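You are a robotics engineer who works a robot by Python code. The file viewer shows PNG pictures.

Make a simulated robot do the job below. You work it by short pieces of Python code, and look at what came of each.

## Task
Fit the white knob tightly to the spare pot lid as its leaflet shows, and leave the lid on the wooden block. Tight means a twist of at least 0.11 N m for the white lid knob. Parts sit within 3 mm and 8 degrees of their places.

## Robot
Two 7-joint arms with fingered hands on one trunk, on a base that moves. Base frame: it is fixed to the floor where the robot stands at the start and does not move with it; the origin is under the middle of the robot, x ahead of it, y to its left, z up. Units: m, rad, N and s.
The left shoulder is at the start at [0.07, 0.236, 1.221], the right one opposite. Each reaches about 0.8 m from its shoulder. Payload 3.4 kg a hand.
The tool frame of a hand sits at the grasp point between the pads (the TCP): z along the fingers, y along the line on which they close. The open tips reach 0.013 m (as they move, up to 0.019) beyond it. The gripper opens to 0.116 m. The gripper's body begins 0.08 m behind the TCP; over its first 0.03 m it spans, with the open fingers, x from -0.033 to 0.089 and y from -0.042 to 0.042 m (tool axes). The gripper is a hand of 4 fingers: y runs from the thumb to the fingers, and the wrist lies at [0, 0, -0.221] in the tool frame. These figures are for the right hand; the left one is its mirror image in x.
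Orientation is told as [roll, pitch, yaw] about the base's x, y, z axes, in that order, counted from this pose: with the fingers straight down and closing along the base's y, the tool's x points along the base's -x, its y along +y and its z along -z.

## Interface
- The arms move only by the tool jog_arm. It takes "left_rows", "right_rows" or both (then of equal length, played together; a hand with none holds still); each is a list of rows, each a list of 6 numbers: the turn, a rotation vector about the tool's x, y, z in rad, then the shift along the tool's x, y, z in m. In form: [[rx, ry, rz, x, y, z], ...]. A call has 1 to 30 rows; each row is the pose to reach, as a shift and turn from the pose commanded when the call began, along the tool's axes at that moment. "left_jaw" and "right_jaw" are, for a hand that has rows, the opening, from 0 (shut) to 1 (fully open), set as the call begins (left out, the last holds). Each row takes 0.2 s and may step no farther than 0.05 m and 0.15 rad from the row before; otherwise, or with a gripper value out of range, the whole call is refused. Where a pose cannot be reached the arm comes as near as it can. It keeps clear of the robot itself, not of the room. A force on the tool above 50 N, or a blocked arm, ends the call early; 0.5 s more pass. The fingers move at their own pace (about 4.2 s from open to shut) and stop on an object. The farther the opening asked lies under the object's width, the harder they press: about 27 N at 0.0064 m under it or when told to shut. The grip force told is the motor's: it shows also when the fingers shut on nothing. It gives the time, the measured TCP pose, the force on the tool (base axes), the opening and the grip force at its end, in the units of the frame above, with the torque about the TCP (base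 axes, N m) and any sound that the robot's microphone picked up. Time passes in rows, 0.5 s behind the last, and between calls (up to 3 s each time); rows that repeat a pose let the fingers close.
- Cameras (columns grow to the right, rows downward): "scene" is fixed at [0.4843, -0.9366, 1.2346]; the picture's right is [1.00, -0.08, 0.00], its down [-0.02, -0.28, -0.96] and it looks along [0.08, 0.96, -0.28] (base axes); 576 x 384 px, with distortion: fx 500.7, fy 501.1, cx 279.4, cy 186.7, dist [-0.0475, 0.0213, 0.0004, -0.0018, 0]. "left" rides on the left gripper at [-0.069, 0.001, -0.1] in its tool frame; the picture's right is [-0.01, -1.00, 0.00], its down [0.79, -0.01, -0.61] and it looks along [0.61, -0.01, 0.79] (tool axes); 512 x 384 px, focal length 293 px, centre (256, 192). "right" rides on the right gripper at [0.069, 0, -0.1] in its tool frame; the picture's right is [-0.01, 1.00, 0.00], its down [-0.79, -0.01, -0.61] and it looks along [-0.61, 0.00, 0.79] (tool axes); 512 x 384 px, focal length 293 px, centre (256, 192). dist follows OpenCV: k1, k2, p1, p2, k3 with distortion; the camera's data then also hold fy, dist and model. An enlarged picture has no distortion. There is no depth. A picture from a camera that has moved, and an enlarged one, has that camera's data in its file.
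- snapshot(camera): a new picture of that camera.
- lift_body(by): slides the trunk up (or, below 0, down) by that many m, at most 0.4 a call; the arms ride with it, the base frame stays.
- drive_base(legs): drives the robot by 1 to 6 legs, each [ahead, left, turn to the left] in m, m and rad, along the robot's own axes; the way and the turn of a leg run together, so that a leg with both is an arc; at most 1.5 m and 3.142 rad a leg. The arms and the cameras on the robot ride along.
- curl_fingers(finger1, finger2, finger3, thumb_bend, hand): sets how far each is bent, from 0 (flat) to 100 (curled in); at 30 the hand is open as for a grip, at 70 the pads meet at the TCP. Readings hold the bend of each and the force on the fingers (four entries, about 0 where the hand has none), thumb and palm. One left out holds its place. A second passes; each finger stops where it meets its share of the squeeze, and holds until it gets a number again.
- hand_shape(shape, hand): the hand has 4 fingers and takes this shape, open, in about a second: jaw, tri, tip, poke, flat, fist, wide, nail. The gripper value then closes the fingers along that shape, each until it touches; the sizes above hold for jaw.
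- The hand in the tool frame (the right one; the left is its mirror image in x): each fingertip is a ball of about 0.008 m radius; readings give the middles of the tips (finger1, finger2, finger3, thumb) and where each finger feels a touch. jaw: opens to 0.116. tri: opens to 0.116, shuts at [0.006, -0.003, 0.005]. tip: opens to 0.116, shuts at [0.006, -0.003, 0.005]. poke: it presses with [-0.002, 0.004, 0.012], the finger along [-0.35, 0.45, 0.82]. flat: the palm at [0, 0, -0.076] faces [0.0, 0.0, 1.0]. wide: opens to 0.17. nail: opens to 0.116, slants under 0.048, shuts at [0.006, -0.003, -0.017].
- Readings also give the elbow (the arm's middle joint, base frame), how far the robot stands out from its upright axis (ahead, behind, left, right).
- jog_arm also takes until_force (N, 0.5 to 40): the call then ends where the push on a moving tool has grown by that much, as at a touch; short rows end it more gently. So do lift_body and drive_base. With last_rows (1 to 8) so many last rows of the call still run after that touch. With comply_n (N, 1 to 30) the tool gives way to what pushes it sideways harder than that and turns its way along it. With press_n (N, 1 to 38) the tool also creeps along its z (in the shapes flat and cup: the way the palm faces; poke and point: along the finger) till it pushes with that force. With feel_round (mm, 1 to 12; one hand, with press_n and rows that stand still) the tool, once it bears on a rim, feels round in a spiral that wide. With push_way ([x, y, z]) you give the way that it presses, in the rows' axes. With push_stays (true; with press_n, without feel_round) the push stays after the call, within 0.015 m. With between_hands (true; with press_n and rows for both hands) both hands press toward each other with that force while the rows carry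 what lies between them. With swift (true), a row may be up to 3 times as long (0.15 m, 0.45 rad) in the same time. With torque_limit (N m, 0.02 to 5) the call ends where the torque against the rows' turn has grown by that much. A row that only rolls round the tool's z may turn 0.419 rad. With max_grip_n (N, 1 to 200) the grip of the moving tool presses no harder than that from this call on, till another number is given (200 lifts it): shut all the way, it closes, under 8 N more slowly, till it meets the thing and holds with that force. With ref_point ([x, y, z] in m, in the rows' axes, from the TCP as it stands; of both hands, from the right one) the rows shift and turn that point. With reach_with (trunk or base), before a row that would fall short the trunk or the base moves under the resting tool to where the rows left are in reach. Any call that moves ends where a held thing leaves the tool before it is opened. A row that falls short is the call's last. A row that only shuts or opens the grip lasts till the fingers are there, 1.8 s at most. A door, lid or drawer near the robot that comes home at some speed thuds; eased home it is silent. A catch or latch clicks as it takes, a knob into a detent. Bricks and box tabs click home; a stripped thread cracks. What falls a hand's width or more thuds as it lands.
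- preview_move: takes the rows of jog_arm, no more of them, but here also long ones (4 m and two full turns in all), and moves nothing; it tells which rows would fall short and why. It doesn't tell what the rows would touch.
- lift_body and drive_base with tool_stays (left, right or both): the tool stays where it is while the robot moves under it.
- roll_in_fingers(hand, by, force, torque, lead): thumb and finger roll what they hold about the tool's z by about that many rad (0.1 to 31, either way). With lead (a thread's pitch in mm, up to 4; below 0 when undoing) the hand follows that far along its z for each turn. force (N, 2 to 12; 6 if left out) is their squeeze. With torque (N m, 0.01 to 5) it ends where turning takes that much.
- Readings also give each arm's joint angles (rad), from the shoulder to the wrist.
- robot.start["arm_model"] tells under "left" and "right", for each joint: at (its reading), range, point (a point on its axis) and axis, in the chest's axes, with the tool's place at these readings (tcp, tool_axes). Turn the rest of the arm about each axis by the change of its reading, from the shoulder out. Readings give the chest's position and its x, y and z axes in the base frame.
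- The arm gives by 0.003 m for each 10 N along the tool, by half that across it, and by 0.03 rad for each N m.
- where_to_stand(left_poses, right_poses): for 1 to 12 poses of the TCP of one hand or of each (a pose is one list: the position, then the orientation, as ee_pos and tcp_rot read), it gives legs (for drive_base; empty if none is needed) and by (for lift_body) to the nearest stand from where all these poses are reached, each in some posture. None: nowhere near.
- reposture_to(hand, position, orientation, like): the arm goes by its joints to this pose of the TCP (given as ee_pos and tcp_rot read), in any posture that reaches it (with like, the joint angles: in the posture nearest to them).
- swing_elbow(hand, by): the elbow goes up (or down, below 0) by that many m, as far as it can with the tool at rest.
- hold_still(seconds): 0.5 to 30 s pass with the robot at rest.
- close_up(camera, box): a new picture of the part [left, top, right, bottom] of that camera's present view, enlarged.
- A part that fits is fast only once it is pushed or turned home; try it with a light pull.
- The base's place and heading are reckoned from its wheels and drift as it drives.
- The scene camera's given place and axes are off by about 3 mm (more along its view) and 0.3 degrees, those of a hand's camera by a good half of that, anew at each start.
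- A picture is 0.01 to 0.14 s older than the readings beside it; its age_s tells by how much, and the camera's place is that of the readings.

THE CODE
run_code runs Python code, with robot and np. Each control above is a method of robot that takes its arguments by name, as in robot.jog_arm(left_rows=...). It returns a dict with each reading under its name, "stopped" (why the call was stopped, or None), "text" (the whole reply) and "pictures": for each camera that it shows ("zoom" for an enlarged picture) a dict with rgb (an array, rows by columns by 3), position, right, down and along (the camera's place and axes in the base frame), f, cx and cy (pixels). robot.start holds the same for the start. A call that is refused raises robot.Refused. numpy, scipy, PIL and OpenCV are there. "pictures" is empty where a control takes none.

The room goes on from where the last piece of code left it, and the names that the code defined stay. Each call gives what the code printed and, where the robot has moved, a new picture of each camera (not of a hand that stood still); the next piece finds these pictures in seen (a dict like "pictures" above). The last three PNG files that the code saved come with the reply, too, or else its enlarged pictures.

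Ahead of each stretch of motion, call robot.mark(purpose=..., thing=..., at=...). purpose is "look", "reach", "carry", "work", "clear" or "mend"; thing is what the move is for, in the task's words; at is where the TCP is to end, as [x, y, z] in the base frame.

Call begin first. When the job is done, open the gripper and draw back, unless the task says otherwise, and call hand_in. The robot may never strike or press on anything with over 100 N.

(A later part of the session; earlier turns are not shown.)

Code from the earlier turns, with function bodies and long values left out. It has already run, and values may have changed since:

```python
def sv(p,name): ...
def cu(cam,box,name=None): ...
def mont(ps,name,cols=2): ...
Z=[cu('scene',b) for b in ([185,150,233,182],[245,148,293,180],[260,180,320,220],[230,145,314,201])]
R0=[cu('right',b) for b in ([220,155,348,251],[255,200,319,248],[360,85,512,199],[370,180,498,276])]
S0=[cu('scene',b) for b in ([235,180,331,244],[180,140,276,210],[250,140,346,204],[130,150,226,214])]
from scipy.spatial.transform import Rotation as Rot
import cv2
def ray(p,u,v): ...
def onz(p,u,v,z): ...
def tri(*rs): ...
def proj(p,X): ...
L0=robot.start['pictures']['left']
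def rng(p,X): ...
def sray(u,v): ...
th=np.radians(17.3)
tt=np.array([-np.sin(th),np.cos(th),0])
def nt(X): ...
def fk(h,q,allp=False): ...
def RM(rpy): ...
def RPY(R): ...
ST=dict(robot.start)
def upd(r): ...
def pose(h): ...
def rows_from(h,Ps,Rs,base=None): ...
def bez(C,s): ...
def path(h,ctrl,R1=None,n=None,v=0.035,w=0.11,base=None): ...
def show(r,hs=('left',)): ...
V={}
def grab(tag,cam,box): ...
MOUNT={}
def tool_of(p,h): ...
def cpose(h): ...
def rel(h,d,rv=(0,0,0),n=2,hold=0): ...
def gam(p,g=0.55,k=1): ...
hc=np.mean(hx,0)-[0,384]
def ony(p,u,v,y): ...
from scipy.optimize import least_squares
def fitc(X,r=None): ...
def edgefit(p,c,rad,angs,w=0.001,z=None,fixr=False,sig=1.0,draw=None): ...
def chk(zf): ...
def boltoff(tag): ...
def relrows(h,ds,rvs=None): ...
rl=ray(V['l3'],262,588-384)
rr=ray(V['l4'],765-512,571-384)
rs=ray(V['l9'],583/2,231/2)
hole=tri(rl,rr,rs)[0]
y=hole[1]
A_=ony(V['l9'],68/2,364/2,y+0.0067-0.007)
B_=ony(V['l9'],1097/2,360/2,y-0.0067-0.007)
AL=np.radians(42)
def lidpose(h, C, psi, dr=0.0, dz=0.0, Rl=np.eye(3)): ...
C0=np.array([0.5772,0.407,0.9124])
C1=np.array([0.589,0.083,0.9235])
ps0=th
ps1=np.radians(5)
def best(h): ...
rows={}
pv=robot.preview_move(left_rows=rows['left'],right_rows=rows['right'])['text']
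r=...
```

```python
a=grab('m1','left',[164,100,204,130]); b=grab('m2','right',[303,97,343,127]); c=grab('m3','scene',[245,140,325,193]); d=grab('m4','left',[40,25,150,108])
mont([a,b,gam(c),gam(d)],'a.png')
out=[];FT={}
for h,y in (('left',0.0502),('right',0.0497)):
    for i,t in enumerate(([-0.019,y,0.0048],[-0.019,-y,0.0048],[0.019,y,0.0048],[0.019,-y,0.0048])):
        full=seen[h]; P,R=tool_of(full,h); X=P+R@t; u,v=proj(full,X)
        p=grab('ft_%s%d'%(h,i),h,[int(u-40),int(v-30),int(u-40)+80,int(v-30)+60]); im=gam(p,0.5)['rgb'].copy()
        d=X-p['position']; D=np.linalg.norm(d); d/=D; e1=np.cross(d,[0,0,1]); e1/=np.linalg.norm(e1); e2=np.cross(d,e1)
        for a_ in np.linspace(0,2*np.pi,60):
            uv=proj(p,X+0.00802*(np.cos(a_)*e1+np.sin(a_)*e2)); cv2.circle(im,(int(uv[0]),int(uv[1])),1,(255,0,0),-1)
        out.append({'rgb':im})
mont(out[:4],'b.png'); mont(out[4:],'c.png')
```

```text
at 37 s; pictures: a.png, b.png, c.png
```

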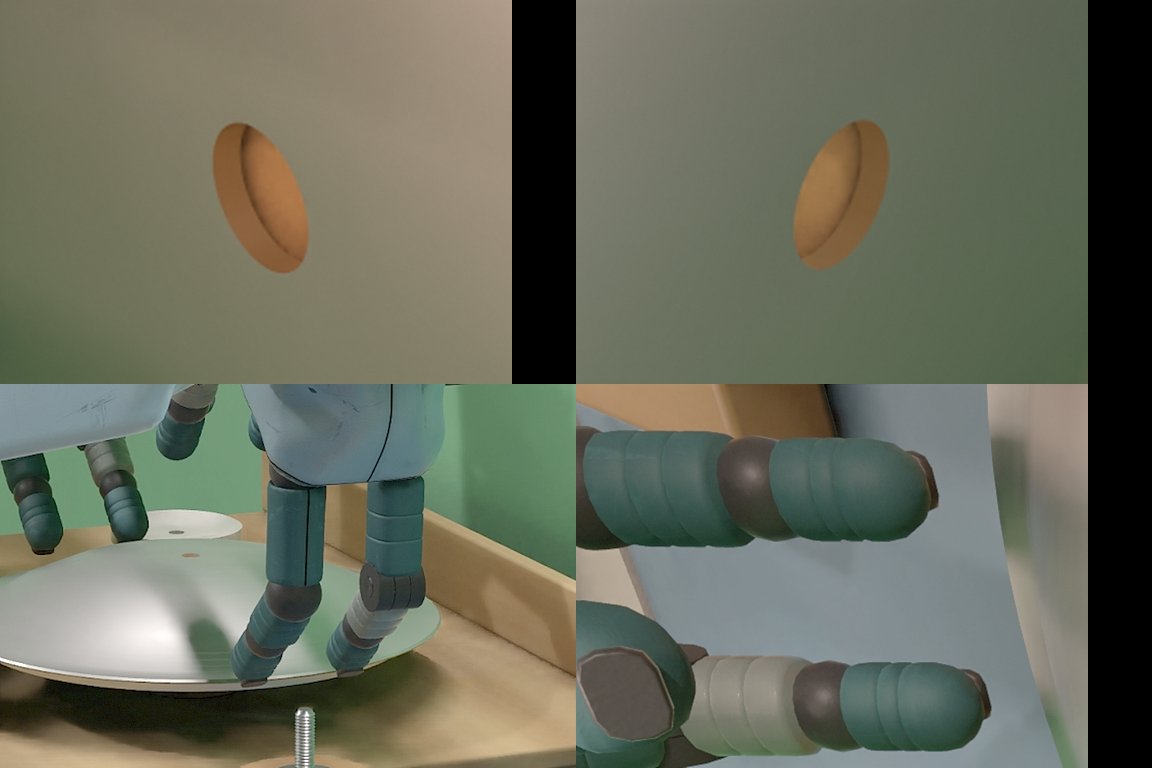

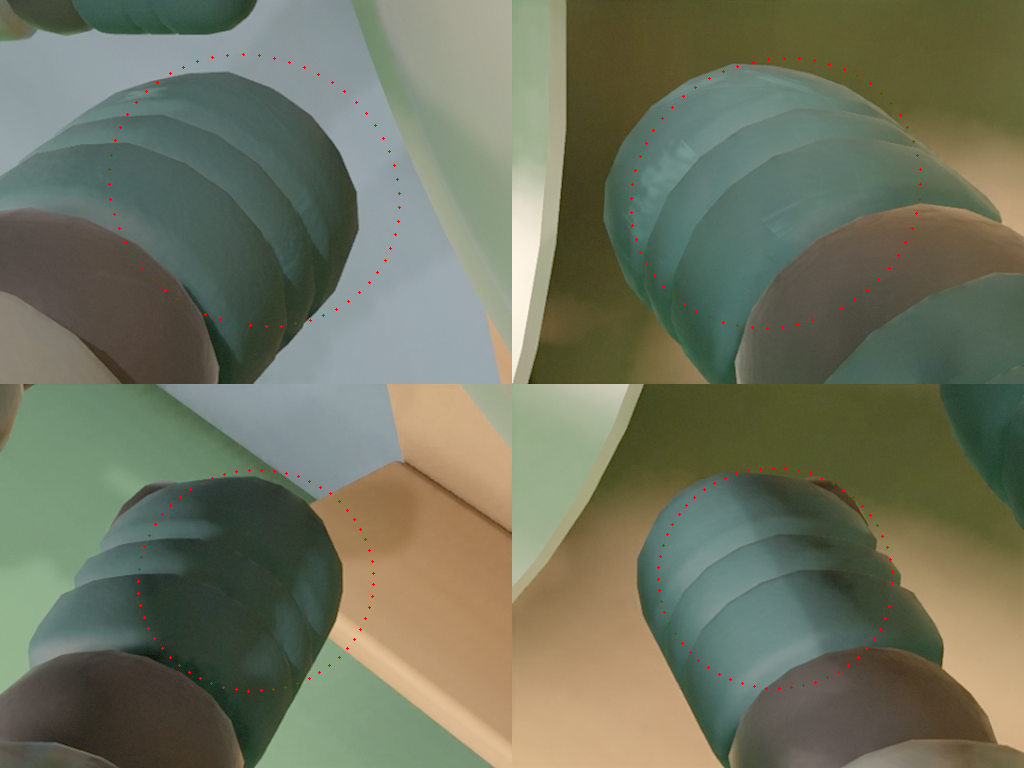

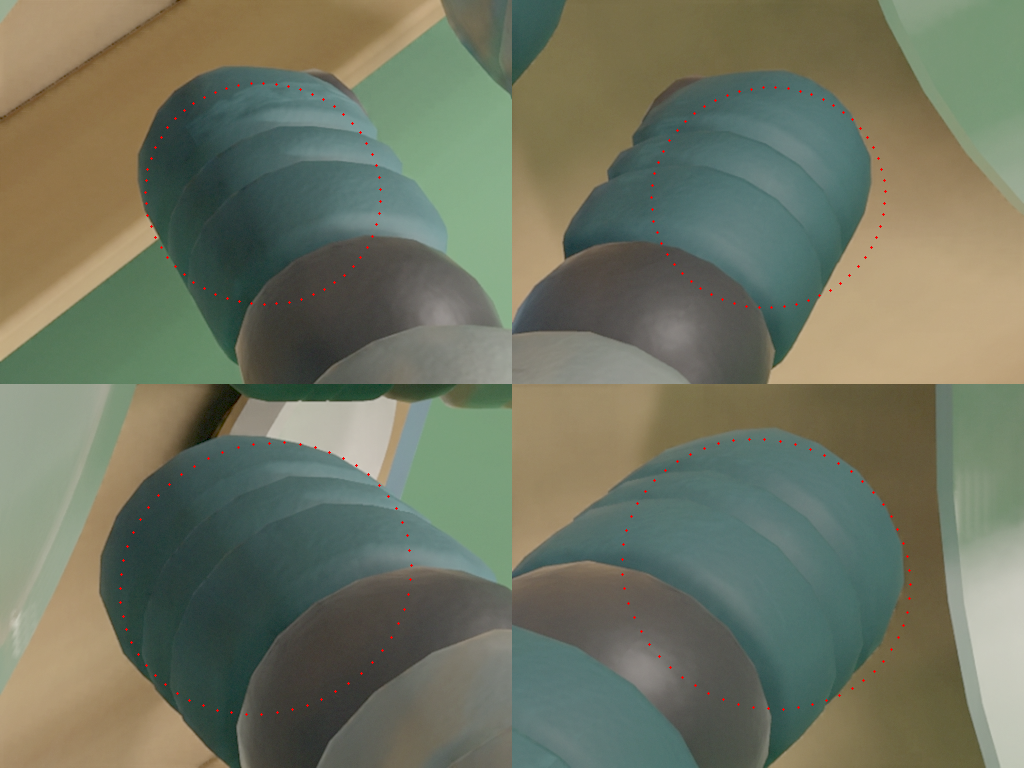

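```python
OBS=[]  # point, cam, stand, pose id, picture, u, v, sigma(m)
def ob(pt,cam,stand,pid,p,u,v,s=0.0002):
    if cam!='scene' and 'tcp' not in p: p=dict(p); p['tcp']=(np.array(robot.start[cam+'_ee_pos']),RM(robot.start[cam+'_tcp_rot']))
    OBS.append((pt,cam,stand,pid,p,u,v,s))
ob('sock','right',0,'r0',R0[1],772-512,276,3e-4); ob('sock','scene',0,None,V['s10'],885.3-576,186.5); ob('sock','left',0,'l2',V['b8'],*hc)
for nm,(u1,v1,u2,v2) in dict(c1=(50,160,177,305),c2=(407,78,43,163),c3=(451,330,428,119)).items():
    ob(nm,'right',0,'r0',R0[0],u1,v1,1e-3); ob(nm,'scene',0,None,S0[0],u2,v2,1e-3)
ob('tip0','left',0,'l1',V['b1'],273,309); ob('tip0','left',0,'l1b',V['b2'],232.5,295); ob('tip0','left',0,'l1c',V['b3'],242.5,319); ob('tip0','scene',0,None,Z[0],320,138,3e-4)
ob('tip','left',0,'l3',V['b13'],275,294); ob('tip','left',1,'l4',V['l5'],262,331); ob('tip','scene',0,None,V['s13'],619/2,234/2)
ob('fl','left',0,'l3',V['b13'],252,191); ob('fl','left',1,'l4',V['l5'],255,186); ob('fl','scene',0,None,V['s13'],616/2,508/2)
ob('hole','left',1,'l4',V['l3'],262,588-384); ob('hole','right',1,'r4',V['l4'],765-512,571-384); ob('hole','scene',0,None,V['l9'],583/2,231/2,3e-4)
ob('hole','left',1,'l5',V['m1'],261,198); ob('hole','right',1,'r5',V['m2'],841.5-576,195)
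ob('col','right',1,'r4',V['l6'],768-512,218.5); ob('col','scene',0,None,V['l9'],554/2,183.5/2,3e-4)
ob('tc','left',0,'l0',L0,106,110,2e-3); ob('tc','scene',0,None,S0[3],617-576,510-384,2e-3)
def camfix(p,cam,stand,K,pn=np.zeros(6)):
    Rc=np.array([p['right'],p['down'],p['along']]).T; o=np.array(p['position'],float)
    if cam!='scene':
        P,R=tool_of(p,cam); P2,R2=p['tcp']; Rm=R@Rot.from_rotvec(0.5*Rot.from_matrix(R.T@R2).as_rotvec()).as_matrix()
        o=(P+P2)/2+Rm@MOUNT[cam][0]+pn[:3]; Rc=Rot.from_rotvec(pn[3:]).as_matrix()@Rm@MOUNT[cam][1]
    k=K[cam]; o=o+Rc@k[:3]; Rc=Rc@Rot.from_rotvec(k[3:]).as_matrix()
    if cam!='scene' and stand:
        od=K['od%d'%stand]; Ro=Rot.from_rotvec([0,0,od[2]]).as_matrix(); b=np.array([0.04,0.15,0]); o=Ro@(o-b)+b+[od[0],od[1],0]; Rc=Ro@Rc
    q=dict(p); q.update(position=o,right=Rc[:,0],down=Rc[:,1],along=Rc[:,2]); return q
def bundle():
    pts=sorted({o[0] for o in OBS}); pids=sorted({o[3] for o in OBS if o[3]})
    X0=np.concatenate([tri(*[ray(o[4],o[5],o[6]) for o in OBS if o[0]==n])[0] for n in pts])
    mu=np.r_[0.0016,-0.0002,0,0,0,0, 0.0008,0.0009,0,0,0,0, np.zeros(6),np.zeros(6),np.zeros(6*len(pids))]
    sg=np.r_[[5e-4,5e-4,1e-3,.002,.002,.002]*2,.002,.002,.004,.004,.004,.004,.002,.002,.004,.003,.003,.006,[4.5e-4]*0,np.tile([4.5e-4]*3+[8e-4]*3,len(pids))]
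    n0=len(mu)
    def unpack(x):
        y=mu+sg*x[:n0]; return dict(left=y[:6],right=y[6:12],scene=y[12:18],od1=y[18:21],od2=y[21:24]),{k:y[24+6*i:30+6*i] for i,k in enumerate(pids)},{k:X0[3*i:3*i+3]+x[n0+3*i:n0+3*i+3]*1e-3 for i,k in enumerate(pts)}
    def res(x):
        K,PN,X=unpack(x); out=[x[:n0]]
        for pt,cam,stand,pid,p,u,v,s in OBS:
            q=camfix(p,cam,stand,K,PN.get(pid,np.zeros(6))); out.append((proj(q,X[pt])-[u,v])*rng(q,X[pt])/q['f']/s)
        return np.concatenate(out)
    s=least_squares(res,np.zeros(n0+len(X0))); print('cost',2*s.cost,'dof',2*len(OBS)-len(X0)); return unpack(s.x)
K,PN,XP=bundle()
for k,v in K.items(): print(k,v*1000)
for k,v in XP.items(): print(k,v)
def toodo(X,stand):
    od=K['od%d'%stand]; Ro=Rot.from_rotvec([0,0,od[2]]).as_matrix(); b=np.array([0.04,0.15,0]); return Ro.T@(X-b-[od[0],od[1],0])+b
print('hole odo',toodo(XP['hole'],1),'tip odo',toodo(XP['tip'],1),PN['l5'][:3],PN['r5'][:3])
```

```text
cost 9.260512945354499 dof 26
left [ 1.7585 -0.323   0.5105  1.4282 -0.7233  0.394 ]
right [ 0.8676  1.0574 -0.3378 -1.8926 -0.3817  0.5554]
scene [-0.6883 -0.4147  2.4664 -1.0016  1.931  -0.7404]
od1 [-0.3767  1.2668 -0.0024]
od2 [ 0. -0.  0.]
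c1 [ 0.5344 -0.012   0.8764]
c2 [0.4927 0.1407 0.8758]
c3 [0.6444 0.1816 0.8761]
col [0.5862 0.6076 0.8737]
fl [0.5892 0.0839 0.9217]
hole [0.5783 0.4086 0.911 ]
sock [0.5893 0.0846 0.9203]
tc [0.1742 0.5993 0.8496]
tip [0.5892 0.0838 0.9419]
tip0 [0.4071 0.5539 0.8862]
hole odo [0.5787 0.4074 0.911 ] tip odo [0.5896 0.0825 0.9419] [ 0.      0.0001 -0.0001] [-0.0001  0.0001  0.0001]
at 37 s; pictures: none, as the robot has not moved
```

```python
CMD={h:lidpose(h,C0,ps0,0.018,0.022) for h in ('left','right')}
CMD['left']=(CMD['left'][0]+[-0.0003,0,-0.0006],CMD['left'][1]); CMD['right']=(CMD['right'][0]+[0.0001,-0.0007,0.0001],CMD['right'][1])
C0=np.array([0.5787,0.4074,0.911])
def two(states,**kw):
    rows={};W={}
    for h in ('left','right'):
        W[h]=[lidpose(h,*s) for s in states]; rows[h]=rows_from(h,[w[0] for w in W[h]],[w[1] for w in W[h]],CMD[h])
    pv=robot.preview_move(left_rows=rows['left'],right_rows=rows['right'])['text']
    if not pv.startswith('every'): raise Exception(pv)
    r=upd(robot.jog_arm(left_rows=rows['left'],right_rows=rows['right'],**kw))
    for h in W: CMD[h]=W[h][-1]
    print('t',r['time'],'stopped',r['stopped'],[l for l in r['text'].split('\n') if 'sound' in l or 'heard' in l])
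    for h in ('left','right'):
        b0=best(h); print(h,'err mm',(b0[0]-CMD[h][0])*1000,Rot.from_matrix(b0[1]@CMD[h][1].T).as_rotvec(),'F',r[h+'_wrist_force'],r[h+'_finger forces'],r.get(h+'_touch'))
    return r
st=[]
for a in np.arange(1,11)/10:
    s=3*a*a-2*a**3; d=bez([[0.018,0.022],[0.017,0.0],[0.013,-0.003],[0,-0.003]],s); st.append((C0,ps0,d[0],d[1]))
r=two(st)
a=grab('n1','left',[300,90,460,210+30]); b=grab('n2','right',[52,90,212,240]); c=grab('n3','scene',[245,140,325,193]); d=grab('n4','left',[30,20,210,155])
mont([gam(a),gam(b),gam(c),gam(d)],'a.png')
```

```text
t 39.5 stopped None []
left err mm [-0.2463  0.2415 -0.9998] [ 0.0023  0.0013 -0.002 ] F [-0.6, -0.3, -0.4] [0.0, 0.1, 0.1, 0.0, 0.0, 0.0] None
right err mm [-0.5495 -1.4085 -0.2012] [-0.0023 -0.0009  0.0019] F [0.2, -0.1, -0.3] [0.0, 0.1, 0.1, 0.0, 0.0, 0.0] None
at 39 s; pictures: scene, right, left, a.png
```

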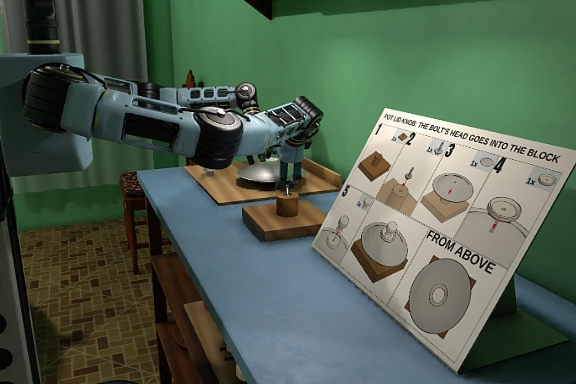

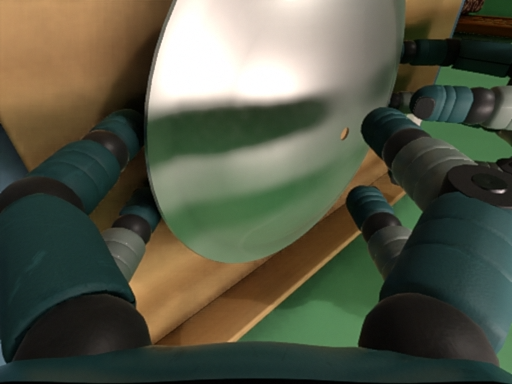

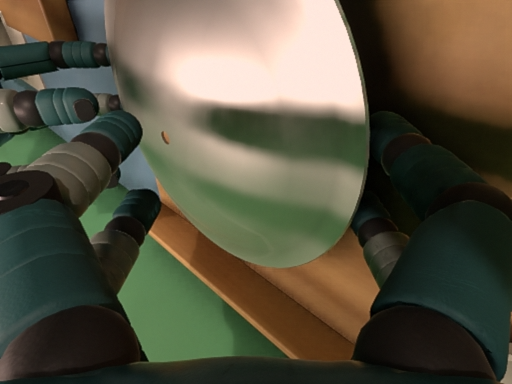

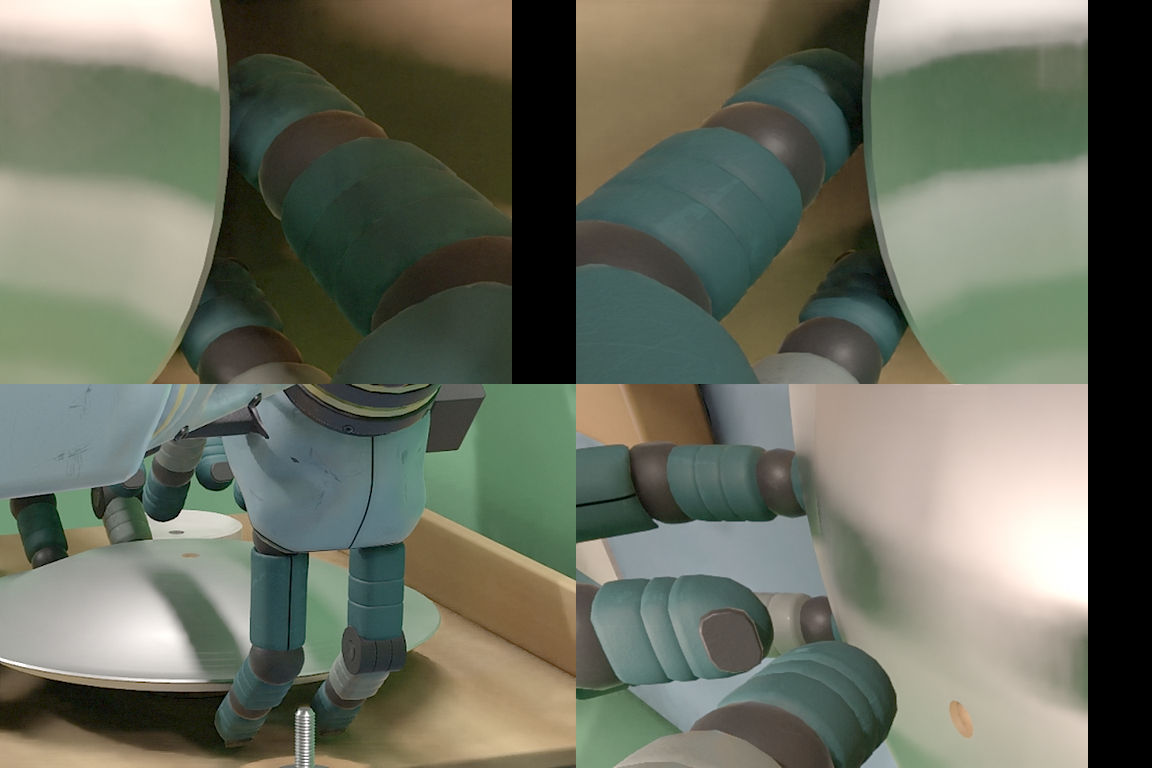

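```python
a=grab('n5','left',[146,122,186,152]); b=grab('n6','right',[325,118,365,148])
C1=np.array([0.5896,0.0825,0.9235])
robot.mark(purpose='carry',thing='spare pot lid',at=list(map(float,lidpose('left',C1,ps1)[0])))
CMD['right']=(CMD['right'][0]+[-0.0003,-0.001,0],CMD['right'][1]); CMD['left']=(CMD['left'][0]+[0,0,-0.0006],CMD['left'][1])
st=[(C0,ps0,dr,dz) for dr,dz in ((-0.001,-0.0028),(-0.002,-0.0022),(-0.0025,-0.001),(-0.0025,0.0005),(-0.0025,0.0025),(-0.0025,0.005),(-0.0025,0.008))]
r=two(st); print(r['left_fingertips'],r['right_fingertips'])
c=grab('n7','scene',[232,140,312,193]); d=grab('n8','left',[300,90,460,240])
mont([a,b,gam(c),gam(d)],'a.png')
```

```text
t 41.4 stopped None []
left err mm [ 0.0917  0.0521 -0.0421] [ 0.0017  0.0003 -0.0017] F [0.6, 0.1, -1.4] [0.0, 0.0, 0.4, 0.1, 0.2, 0.0] [None, None, [0.0178, -0.0447, -0.0069], [-0.0186, -0.0436, -0.006]]
right err mm [ 0.6871  1.1187 -0.4945] [-0.0019 -0.0004  0.0027] F [0.5, -0.8, -0.3] [0.0, 0.0, 0.5, 0.1, 0.4, 0.1] [None, None, [-0.0183, -0.0439, -0.0071], [0.0184, -0.0439, -0.0074]]
[[-0.0189, 0.0503, 0.005], [0.0184, 0.0505, 0.005], [0.0196, -0.0512, 0.0053], [-0.0199, -0.051, 0.0049]] [[0.0195, 0.0492, 0.0038], [-0.018, 0.0498, 0.0034], [-0.0187, -0.0497, 0.0029], [0.0192, -0.0507, 0.0052]]
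at 41 s; pictures: scene, right, left, a.png
```

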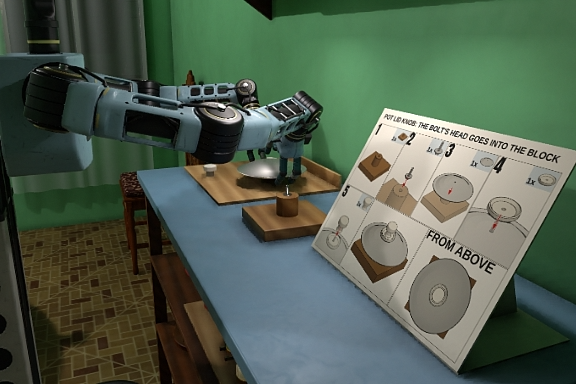

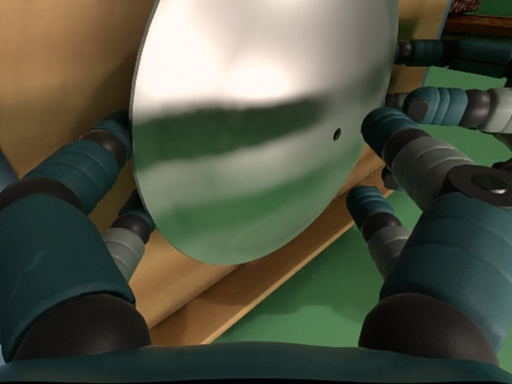

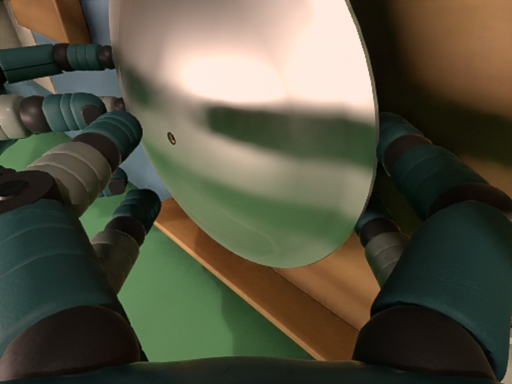

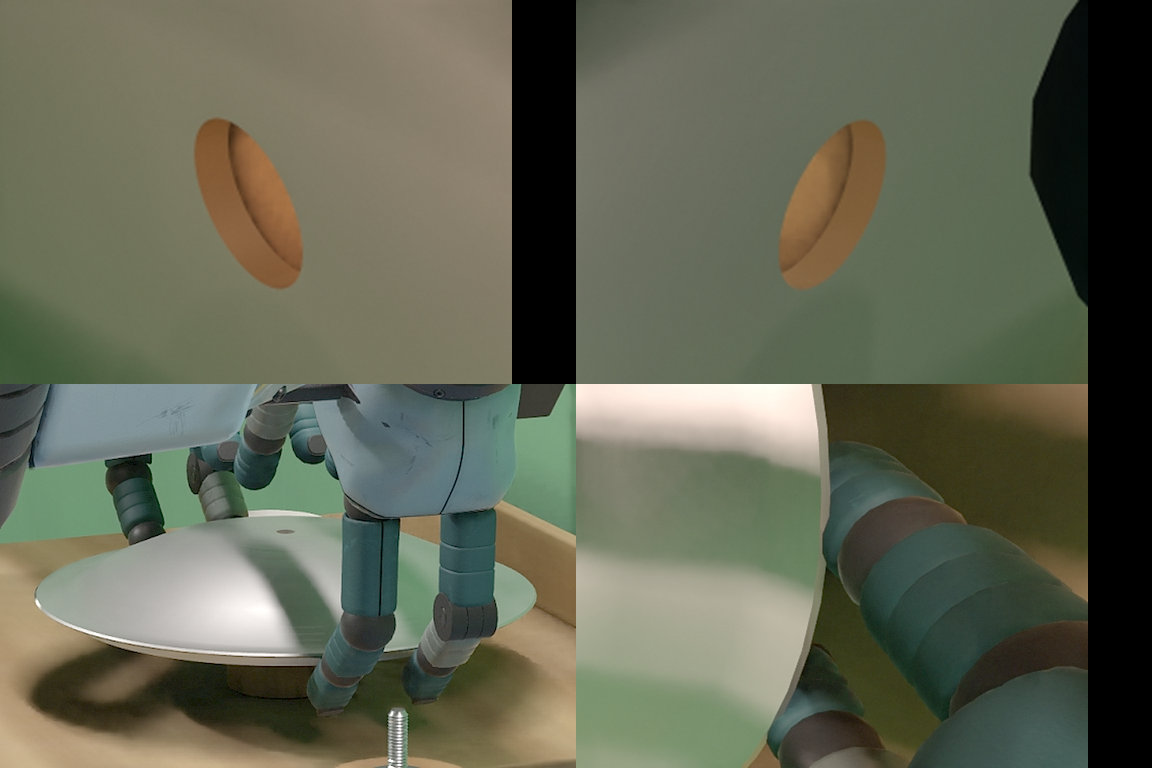

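```python
ob('hole','left',1,'l6',V['n5'],249,203.5); ob('hole','right',1,'r6',V['n6'],832.5-576,204.5)
def simcam(h,P,R):
    Rc=R@MOUNT[h][1]; return dict(position=P+R@MOUNT[h][0],right=Rc[:,0],down=Rc[:,1],along=Rc[:,2],f=293.3,cx=256,cy=192)
B=np.array([0.5896,0.0825,0.9419])
for dx,dy,ps in ((0,0.1,9),(0,0.08,9),(0.01,0.09,9),(0.01,0.1,10),(0.015,0.095,9),(0.02,0.09,8),(0.01,0.11,10)):
    c=simcam('right',*lidpose('right',[B[0]+dx,B[1]+dy,0.988],np.radians(ps),-0.0025,0.002)); print(dx,dy,ps,proj(c,B),proj(c,B-[0,0,0.02]))
a=grab('o1','left',[151,123,191,153]); b=grab('o2','right',[317,119,357,149]); mont([a,b],'a.png')
```

```text
0 0.1 9 [ 98.3696 136.0077] [ 82.7208 121.1602]
0 0.08 9 [146.0317 128.691 ] [127.7673 115.7299]
0.01 0.09 9 [120.2835 108.8141] [102.7759  96.535 ]
0.01 0.1 10 [ 93.7026 107.0199] [77.7548 94.2292]
0.015 0.095 9 [105.4974  97.3997] [88.5995 85.6466]
0.02 0.09 8 [116.5902  87.5706] [98.8023 76.8388]
0.01 0.11 10 [ 64.0499 109.3655] [50.2365 95.6657]
at 41 s; pictures: a.png
```

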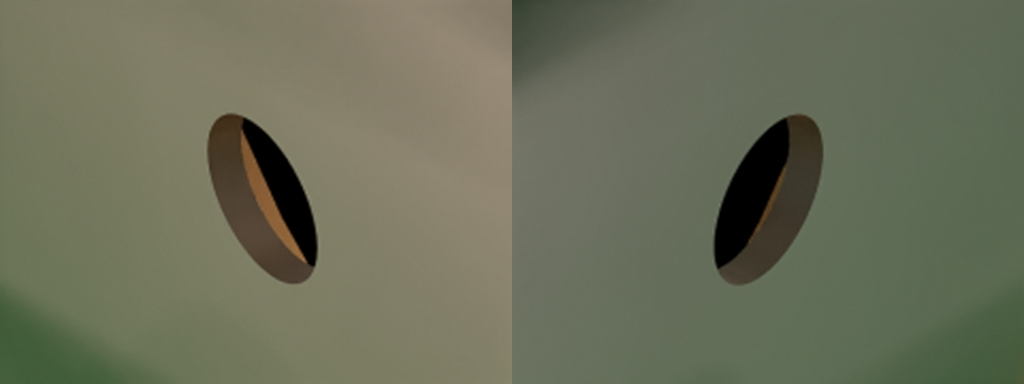

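```python
Ca=C0+[0,0,0.006]; Cb=np.array([B[0]+0.013,B[1]+0.095,0.998]); psb=np.radians(9)
ctrl=[Ca,Ca+[0,0,0.07],Ca+[0,0,0.09],Ca+[0.005,-0.04,0.083],Cb]
ss=np.linspace(0,1,300); PP=np.array([bez(ctrl,s) for s in ss]); L=np.r_[0,np.cumsum(np.linalg.norm(np.diff(PP,axis=0),axis=1))]
st=[]
for a in np.arange(1,27)/26:
    s=3*a*a-2*a**3; c=bez(ctrl,np.interp(s*L[-1],L,ss)); k=(c[1]-Ca[1])/(Cb[1]-Ca[1]); st.append((c,ps0+(psb-ps0)*k,-0.0025,0.002))
print(np.array([s[0]-Ca for s in st])[:12])
r=two(st)
full=robot.snapshot(camera='right')['pictures']['right']; u,v=proj(full,B); print(u,v)
a=grab('p1','left',[151,123,191,153]); b=grab('p2','right',[317,119,357,149]); c=grab('p3','right',[int(u)-56,int(v)-44,int(u)+40,int(v)+28]); d=grab('p4','scene',[240,135,348,207])
mont([a,b,gam(c),gam(d)],'a.png')
```

```text
[[ 0.     -0.      0.0013]
 [ 0.     -0.      0.005 ]
 [ 0.     -0.      0.0109]
 [ 0.     -0.0001  0.0188]
 [ 0.     -0.0003  0.0285]
 [ 0.0001 -0.0009  0.0398]
 [ 0.0003 -0.0027  0.0524]
 [ 0.0009 -0.0078  0.0652]
 [ 0.0022 -0.019   0.0748]
 [ 0.0038 -0.0339  0.0796]
 [ 0.0055 -0.05    0.0817]
 [ 0.0073 -0.0666  0.0826]]
t 48.2 stopped None []
left err mm [ 0.2044 -0.3945 -0.7302] [0.0016 0.002  0.0014] F [-0.6, 0.8, -0.8] [0.0, 0.0, 0.7, 0.0, 0.5, 0.0] [None, None, [0.0186, -0.0439, -0.007], [-0.0187, -0.0449, -0.0064]]
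right err mm [ 0.1634  0.7447 -1.265 ] [-0.0006  0.0026 -0.0014] F [-0.1, -0.5, -1.2] [0.0, 0.0, 0.5, 0.0, 0.8, 0.0] [None, None, [-0.0185, -0.0447, -0.0073], [0.0179, -0.0441, -0.0076]]
96.14298206974959 96.94640784330534
at 48 s; pictures: scene, right, left, a.png
```

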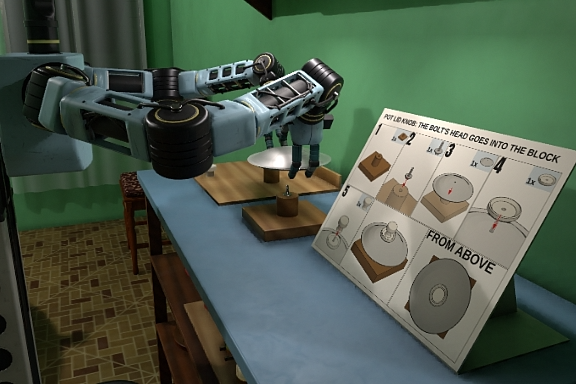

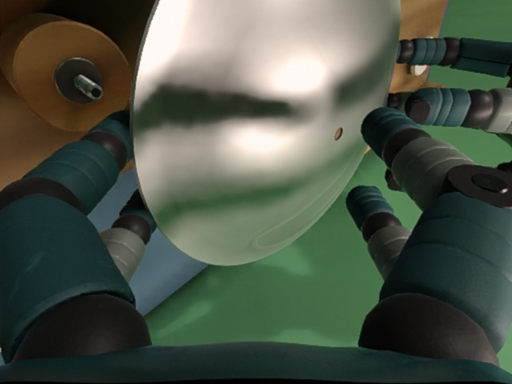

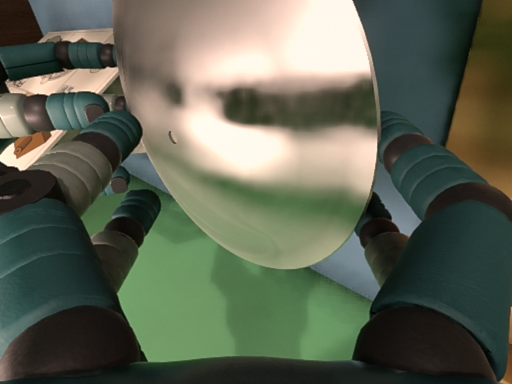

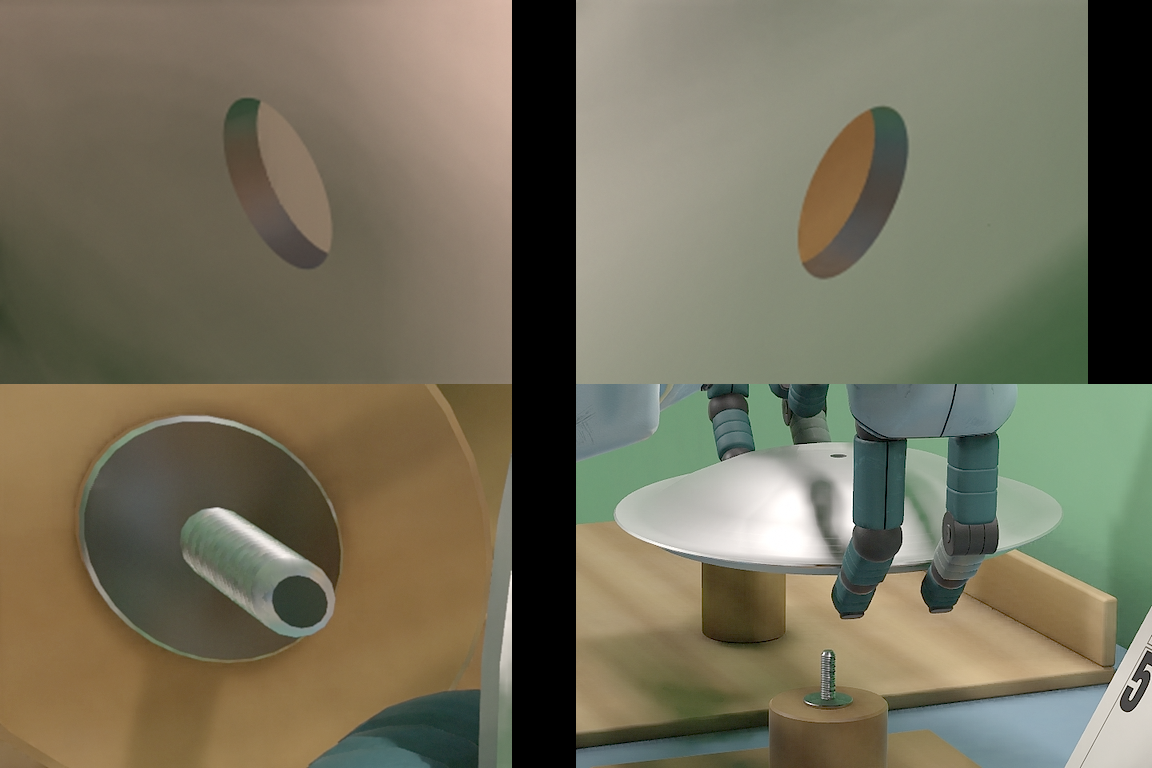

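```python
ob('tip','right',1,'r8',V['p3'],300,601.5-384); ob('fl','right',1,'r8',V['p3'],213,540-384,3e-4)
ob('h7','left',1,'l7',V['o1'],263,199); ob('h7','right',1,'r7',V['o2'],768.5-512,200)
ob('h8','left',1,'l8',V['p1'],278.5,183.5); ob('h8','right',1,'r8',V['p2'],853-576,192.5); ob('h8','scene',0,None,V['p4'],838.3-576,456-384,3e-4)
K,PN,XP=bundle()
for k,v in K.items(): print(k,v*1000)
print('tip',XP['tip'],'odo',toodo(XP['tip'],1),'h8 odo',toodo(XP['h8'],1),'minus cmd',toodo(XP['h8'],1)-Cb,'h7',toodo(XP['h7'],1)-Ca,PN['r8'][:3]*1000,PN['l8'][:3]*1000)
# leaflet clearance of the right hand at the block
for ps in (5,3,0):
    P,R=lidpose('right',[B[0],B[1],0.9235],np.radians(ps),0.016,-0.002)
    for nm,t in dict(knuckle=[-0.029,-0.067,-0.043],body=[-0.033,-0.042,-0.085],body2=[-0.06,-0.045,-0.13],wrist=[-0.05,-0.05,-0.221]).items():
        X=nt(P+R@t); print(ps,nm,X,'gap n',0.58+(X[2]-0.854)*0.587-X[0])
```

```text
cost 14.370892427716266 dof 38
left [ 1.663  -0.3642  0.4071  1.8684 -1.0503  0.9283]
right [ 0.8084  1.037  -0.1062 -1.8856  0.1407  0.2159]
scene [-0.9337 -0.5037  2.4622 -1.1314  2.1503  0.0521]
od1 [0.0412 0.7411 0.3878]
od2 [-0. -0.  0.]
tip [0.5892 0.0841 0.9419] odo [0.5891 0.0831 0.9419] h8 odo [0.6029 0.1781 1.0009] minus cmd [0.0003 0.0006 0.0029] h7 [0.001  0.0001 0.0035] [ 0.0746 -0.037  -0.0771] [0.1341 0.0026 0.1554]
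5 knuckle [ 0.5831 -0.2528  0.9099] gap n 0.029746018010775477
5 body [ 0.585  -0.2629  0.9579] gap n 0.05600790552265156
5 body2 [ 0.6045 -0.3003  0.9893] gap n 0.05496897568712256
5 wrist [ 0.5809 -0.3613  1.0536] gap n 0.11623527118072097
3 knuckle [ 0.5776 -0.2525  0.9099] gap n 0.03519521849071128
3 body [ 0.5792 -0.2628  0.9579] gap n 0.06181277195008139
3 body2 [ 0.5973 -0.3008  0.9893] gap n 0.06208920384578642
3 wrist [ 0.5717 -0.3609  1.0536] gap n 0.12546979868667463
0 knuckle [ 0.5695 -0.2518  0.9099] gap n 0.04334449600225743
0 body [ 0.5705 -0.2621  0.9579] gap n 0.07049889245935215
0 body2 [ 0.5866 -0.301   0.9893] gap n 0.07278937857799794
0 wrist [ 0.5579 -0.3597  1.0536] gap n 0.13928203769286596
at 48 s; pictures: none, as the robot has not moved
```

```python
B=toodo(XP['tip'],1); Cc=np.array([B[0]-0.0005,B[1]-0.0005,0.9416]); ps1=np.radians(5)
ctrl=[Cb,[Cc[0],Cc[1],0.998],[Cc[0],Cc[1],0.985],Cc]
PP=np.array([bez(ctrl,s) for s in ss]); L=np.r_[0,np.cumsum(np.linalg.norm(np.diff(PP,axis=0),axis=1))]
st=[]
for a in np.arange(1,17)/16:
    s=3*a*a-2*a**3; c=bez(ctrl,np.interp(s*L[-1],L,ss)); k=(c[1]-Cb[1])/(Cc[1]-Cb[1]); st.append((c,psb+(ps1-psb)*k,-0.0025,0.002))
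r=two(st)
def holepics(t):
    a=grab(t+'l','left',[151,123,191,153]); b=grab(t+'r','right',[317,119,357,149]); c=grab(t+'s','scene',[270,174,306,198]); d=grab(t+'S','scene',[235,160,343,232])
    mont([gam(a,.7),gam(b,.7),gam(c),gam(d)],'a.png')
holepics('q')
```

```text
t 51.9 stopped None []
left err mm [ 0.8572 -0.2065 -0.7775] [-0.0008  0.0011 -0.0021] F [0.0, 0.6, -0.6] [0.1, 0.1, 0.3, 0.0, 0.8, 0.0] [None, None, None, [-0.0184, -0.0445, -0.0084]]
right err mm [-0.1267  0.8192  0.3369] [ 0.      0.0039 -0.0036] F [-1.3, 0.1, 0.1] [0.0, 0.1, 0.8, 0.0, 0.2, 0.0] [None, None, [-0.0174, -0.0291, -0.0053], None]
at 52 s; pictures: scene, right, left, a.png
```

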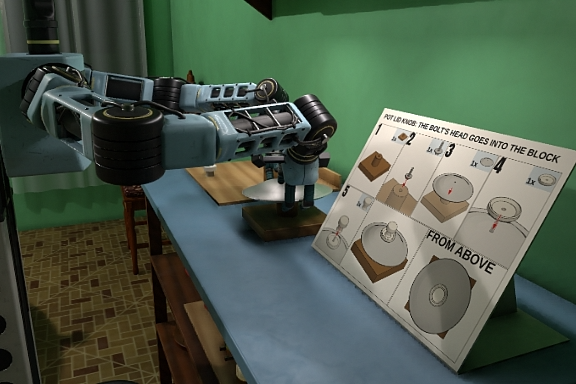

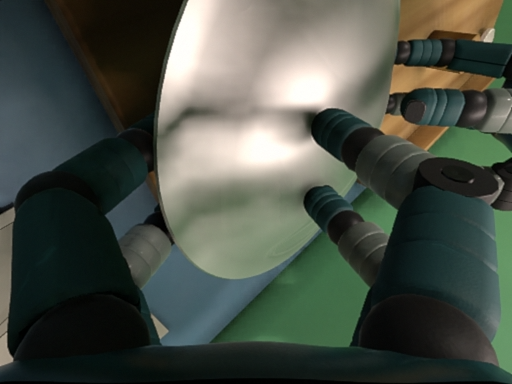

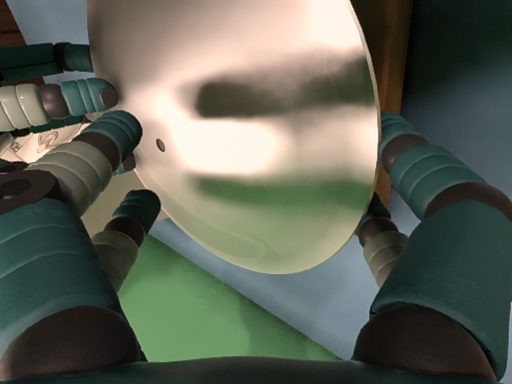

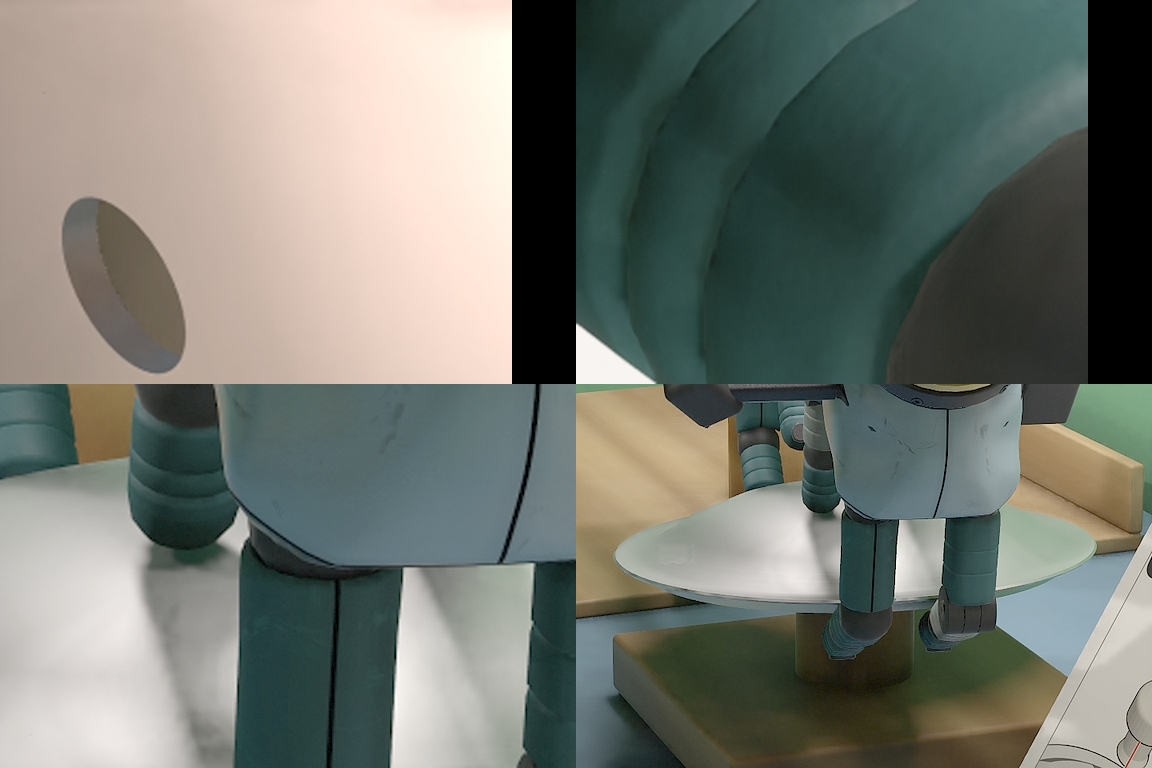

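```python
print(r['text'])
r2=robot.snapshot(camera='right'); print(r2['text'])
```

```text
time: 51.9
left_ee_pos: [0.584, 0.1379, 0.9445]
left_tcp_rot: [0.734, -0.001, -3.056]
left_wrist_force: [0.0, 0.6, -0.6]
left_moment: [-0.03, -0.01, -0.03]
left_finger_gap: 0.0855
left_grasp_force: 0.0
left_shape: tip
left_bend: [41.0, 41.0, 41.0, 41.0]
left_finger forces: [0.1, 0.1, 0.3, 0.0, 0.8, 0.0]
left_fingertips: [[-0.0183, 0.0508, 0.0053], [0.0189, 0.0495, 0.0041], [0.0188, -0.0513, 0.0049], [-0.0193, -0.0496, 0.005]]
left_touch: [-, -, -, [-0.0184, -0.0445, -0.0084]]
left_joint angles: [1.363, -0.07, -1.281, 0.88, -1.337, 1.211, 2.169]
left_elbow: [0.2994, 0.4345, 1.0911]
right_ee_pos: [0.5935, 0.0274, 0.9449]
right_tcp_rot: [0.734, 0.005, 0.084]
right_wrist_force: [-1.3, 0.1, 0.1]
right_moment: [0.04, 0.03, 0.02]
right_finger_gap: 0.049
right_grasp_force: 0.7
right_shape: jaw
right_bend: [55.0, 55.0, 53.0, 52.0]
right_finger forces: [0.0, 0.1, 0.8, 0.0, 0.2, 0.0]
right_fingertips: [[0.0194, 0.0301, 0.004], [-0.0192, 0.03, 0.0046], [-0.0192, -0.0325, 0.0056], [0.0192, -0.0342, 0.0047]]
right_touch: [-, -, [-0.0174, -0.0291, -0.0053], -]
right_joint angles: [1.058, 1.309, -1.054, 1.649, 2.1, -1.253, -1.145]
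right_elbow: [0.3377, -0.268, 1.1076]
left joints allow a turn about the tool's z of: [5.061, -0.873]
right joints allow a turn about the tool's z of: [4.189, -1.92]
trunk travel left (down, up): [-0.647, 0.293]
robot x, y, heading: [0.0385, 0.151, 0.304]
stands out: [0.604, 0.263, 0.29, 0.559]
chest position: [0.0413, 0.1523, 1.1409]
chest axes: [[0.9539, 0.3001, -0.0032], [-0.3001, 0.9539, 0.0018], [0.0036, -0.0008, 1.0]]
taken
at 52 s; pictures: none, as the robot has not moved
```

```python
a=grab('r1l','left',None); b=grab('r1r','right',None); c=grab('r1s','scene',[235,160,343,232]); d=grab('r1z','left',[30,30,210,165])
print(np.abs(np.asarray(b['rgb']).astype(float)-np.asarray(r['pictures']['right']['rgb'])).mean() if 'right' in r['pictures'] else r['pictures'].keys())
print(np.abs(np.asarray(b['rgb']).astype(float)-np.asarray(seen['right']['rgb'])).mean())
mont([gam(a,.7),gam(b,.7),gam(c),gam(d)],'a.png')
print(robot.preview_move(right_rows=[[0]*6])['text'])
```

```text
dict_keys([])
3.581446329752604
every row is in reach
right fingertips at the last pose, as now bent (base frame): [[0.572, 0.05, 0.961], [0.61, 0.053, 0.961], [0.614, 0.007, 0.918], [0.577, 0.003, 0.918]]
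at 52 s; pictures: scene, a.png
```

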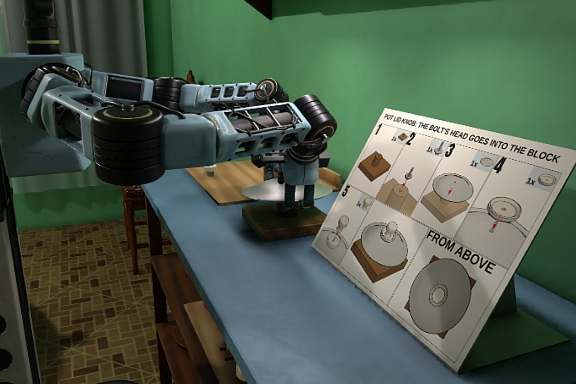

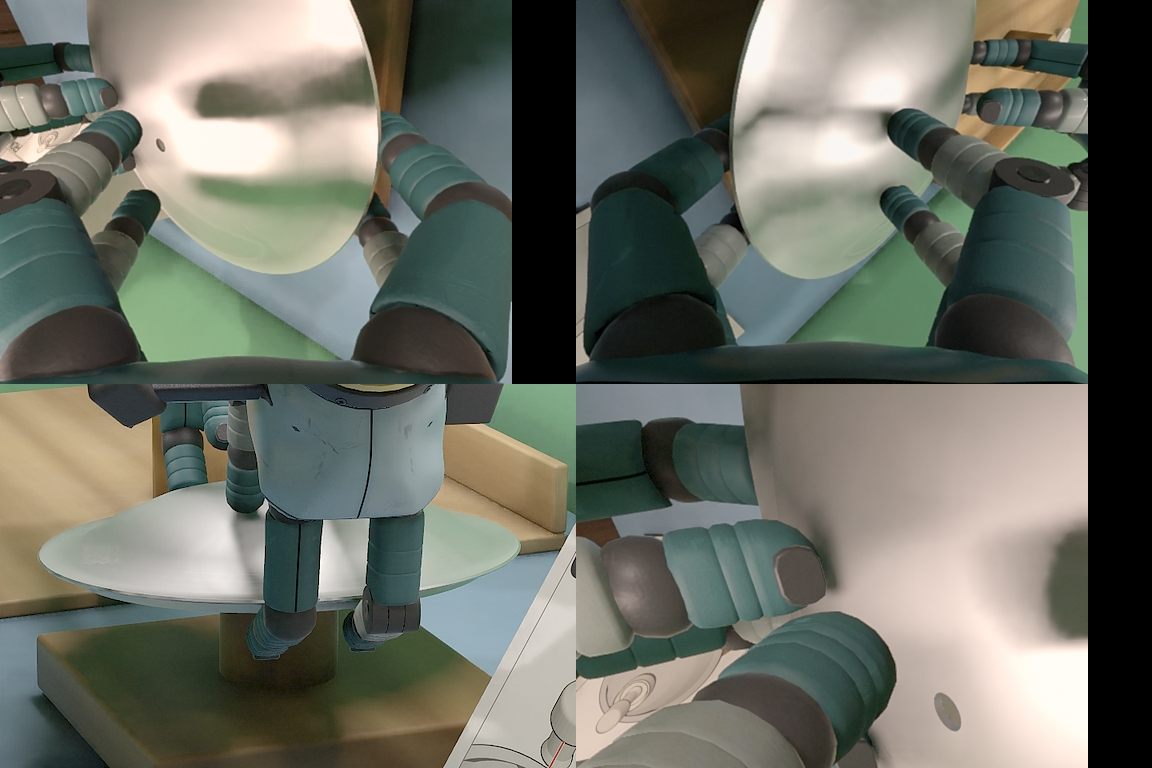

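```python
robot.mark(purpose='mend',thing='spare pot lid',at=list(map(float,ST['right_ee_pos'])))
r=upd(robot.curl_fingers(finger1=41,finger2=41,finger3=52,thumb_bend=52,hand='right')); show(r,('left','right'))
```

```text
t 53.3 stopped None
   left_ee_pos: [0.5841, 0.1379, 0.9445]
   left_tcp_rot: [0.734, -0.001, -3.056]
   left_wrist_force: [0.4, 0.5, -0.7]
   left_mean force: [-0.21, 0.6, -0.83]
   left_moment: [-0.02, 0.01, 0.01]
   left_finger_gap: 0.0855
   left_grasp_force: 0.0
   left_shape: tip
   left_bend: [41.0, 41.0, 40.0, 40.0]
   left_finger forces: [0.0, 0.0, 0.2, 0.0, 0.8, 0.0]
   left_fingertips: [[-0.0183, 0.0508, 0.0053], [0.0189, 0.0495, 0.0041], [0.0188, -0.0513, 0.0049], [-0.0189, -0.0513, 0.0052]]
   left_touch: [-, -, -, [-0.0181, -0.045, -0.0075]]
   left_joint angles: [1.363, -0.07, -1.283, 0.88, -1.339, 1.21, 2.169]
   left_elbow: [0.2994, 0.4345, 1.0911]
   right_ee_pos: [0.5934, 0.0276, 0.9449]
   right_tcp_rot: [0.734, 0.005, 0.084]
   right_wrist_force: [0.1, 0.1, -0.9]
   right_mean force: [-0.16, -0.54, -0.8]
   right_moment: [0.04, 0.01, -0.02]
   right_finger_gap: 0.0691
   right_grasp_force: 0.6
   right_shape: fingers
   right_bend: [41.0, 41.0, 53.0, 52.0]
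   right_finger forces: [0.0, 0.0, 0.8, 0.0, 0.2, 0.0]
   right_fingertips: [[0.0189, 0.0499, 0.0048], [-0.0191, 0.0499, 0.005], [-0.0192, -0.0325, 0.0056], [0.0192, -0.0342, 0.0047]]
   right_touch: [-, -, [-0.0176, -0.0288, -0.0056], -]
   right_joint angles: [1.058, 1.309, -1.052, 1.649, 2.1, -1.255, -1.145]
   right_elbow: [0.3377, -0.268, 1.1076]
   robot x, y, heading: [0.0385, 0.151, 0.304]
   chest position: [0.0413, 0.1523, 1.1409]
at 53 s; pictures: scene, right
```

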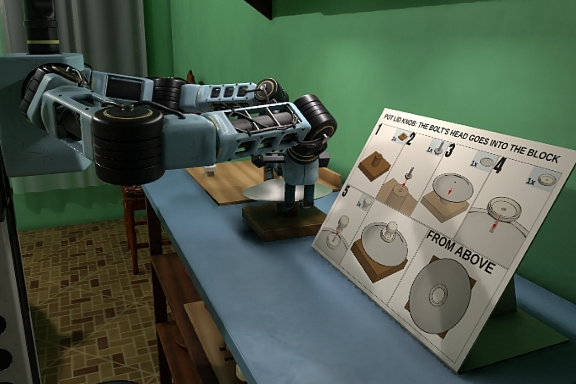

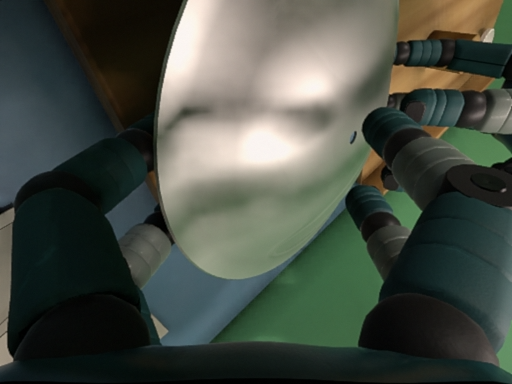

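```python
def holepics(t,l=(161,145),r_=(353,138)):
    a=grab(t+'l','left',[l[0]-20,l[1]-15,l[0]+20,l[1]+15]); b=grab(t+'r','right',[r_[0]-20,r_[1]-15,r_[0]+20,r_[1]+15]); c=grab(t+'s','scene',[235,180,271,204]); d=grab(t+'S','scene',[305,180,341,204])
    mont([gam(a,.7),gam(b,.7),gam(c),gam(d)],'a.png')
holepics('r2')
```

```text
at 53 s; pictures: a.png
```

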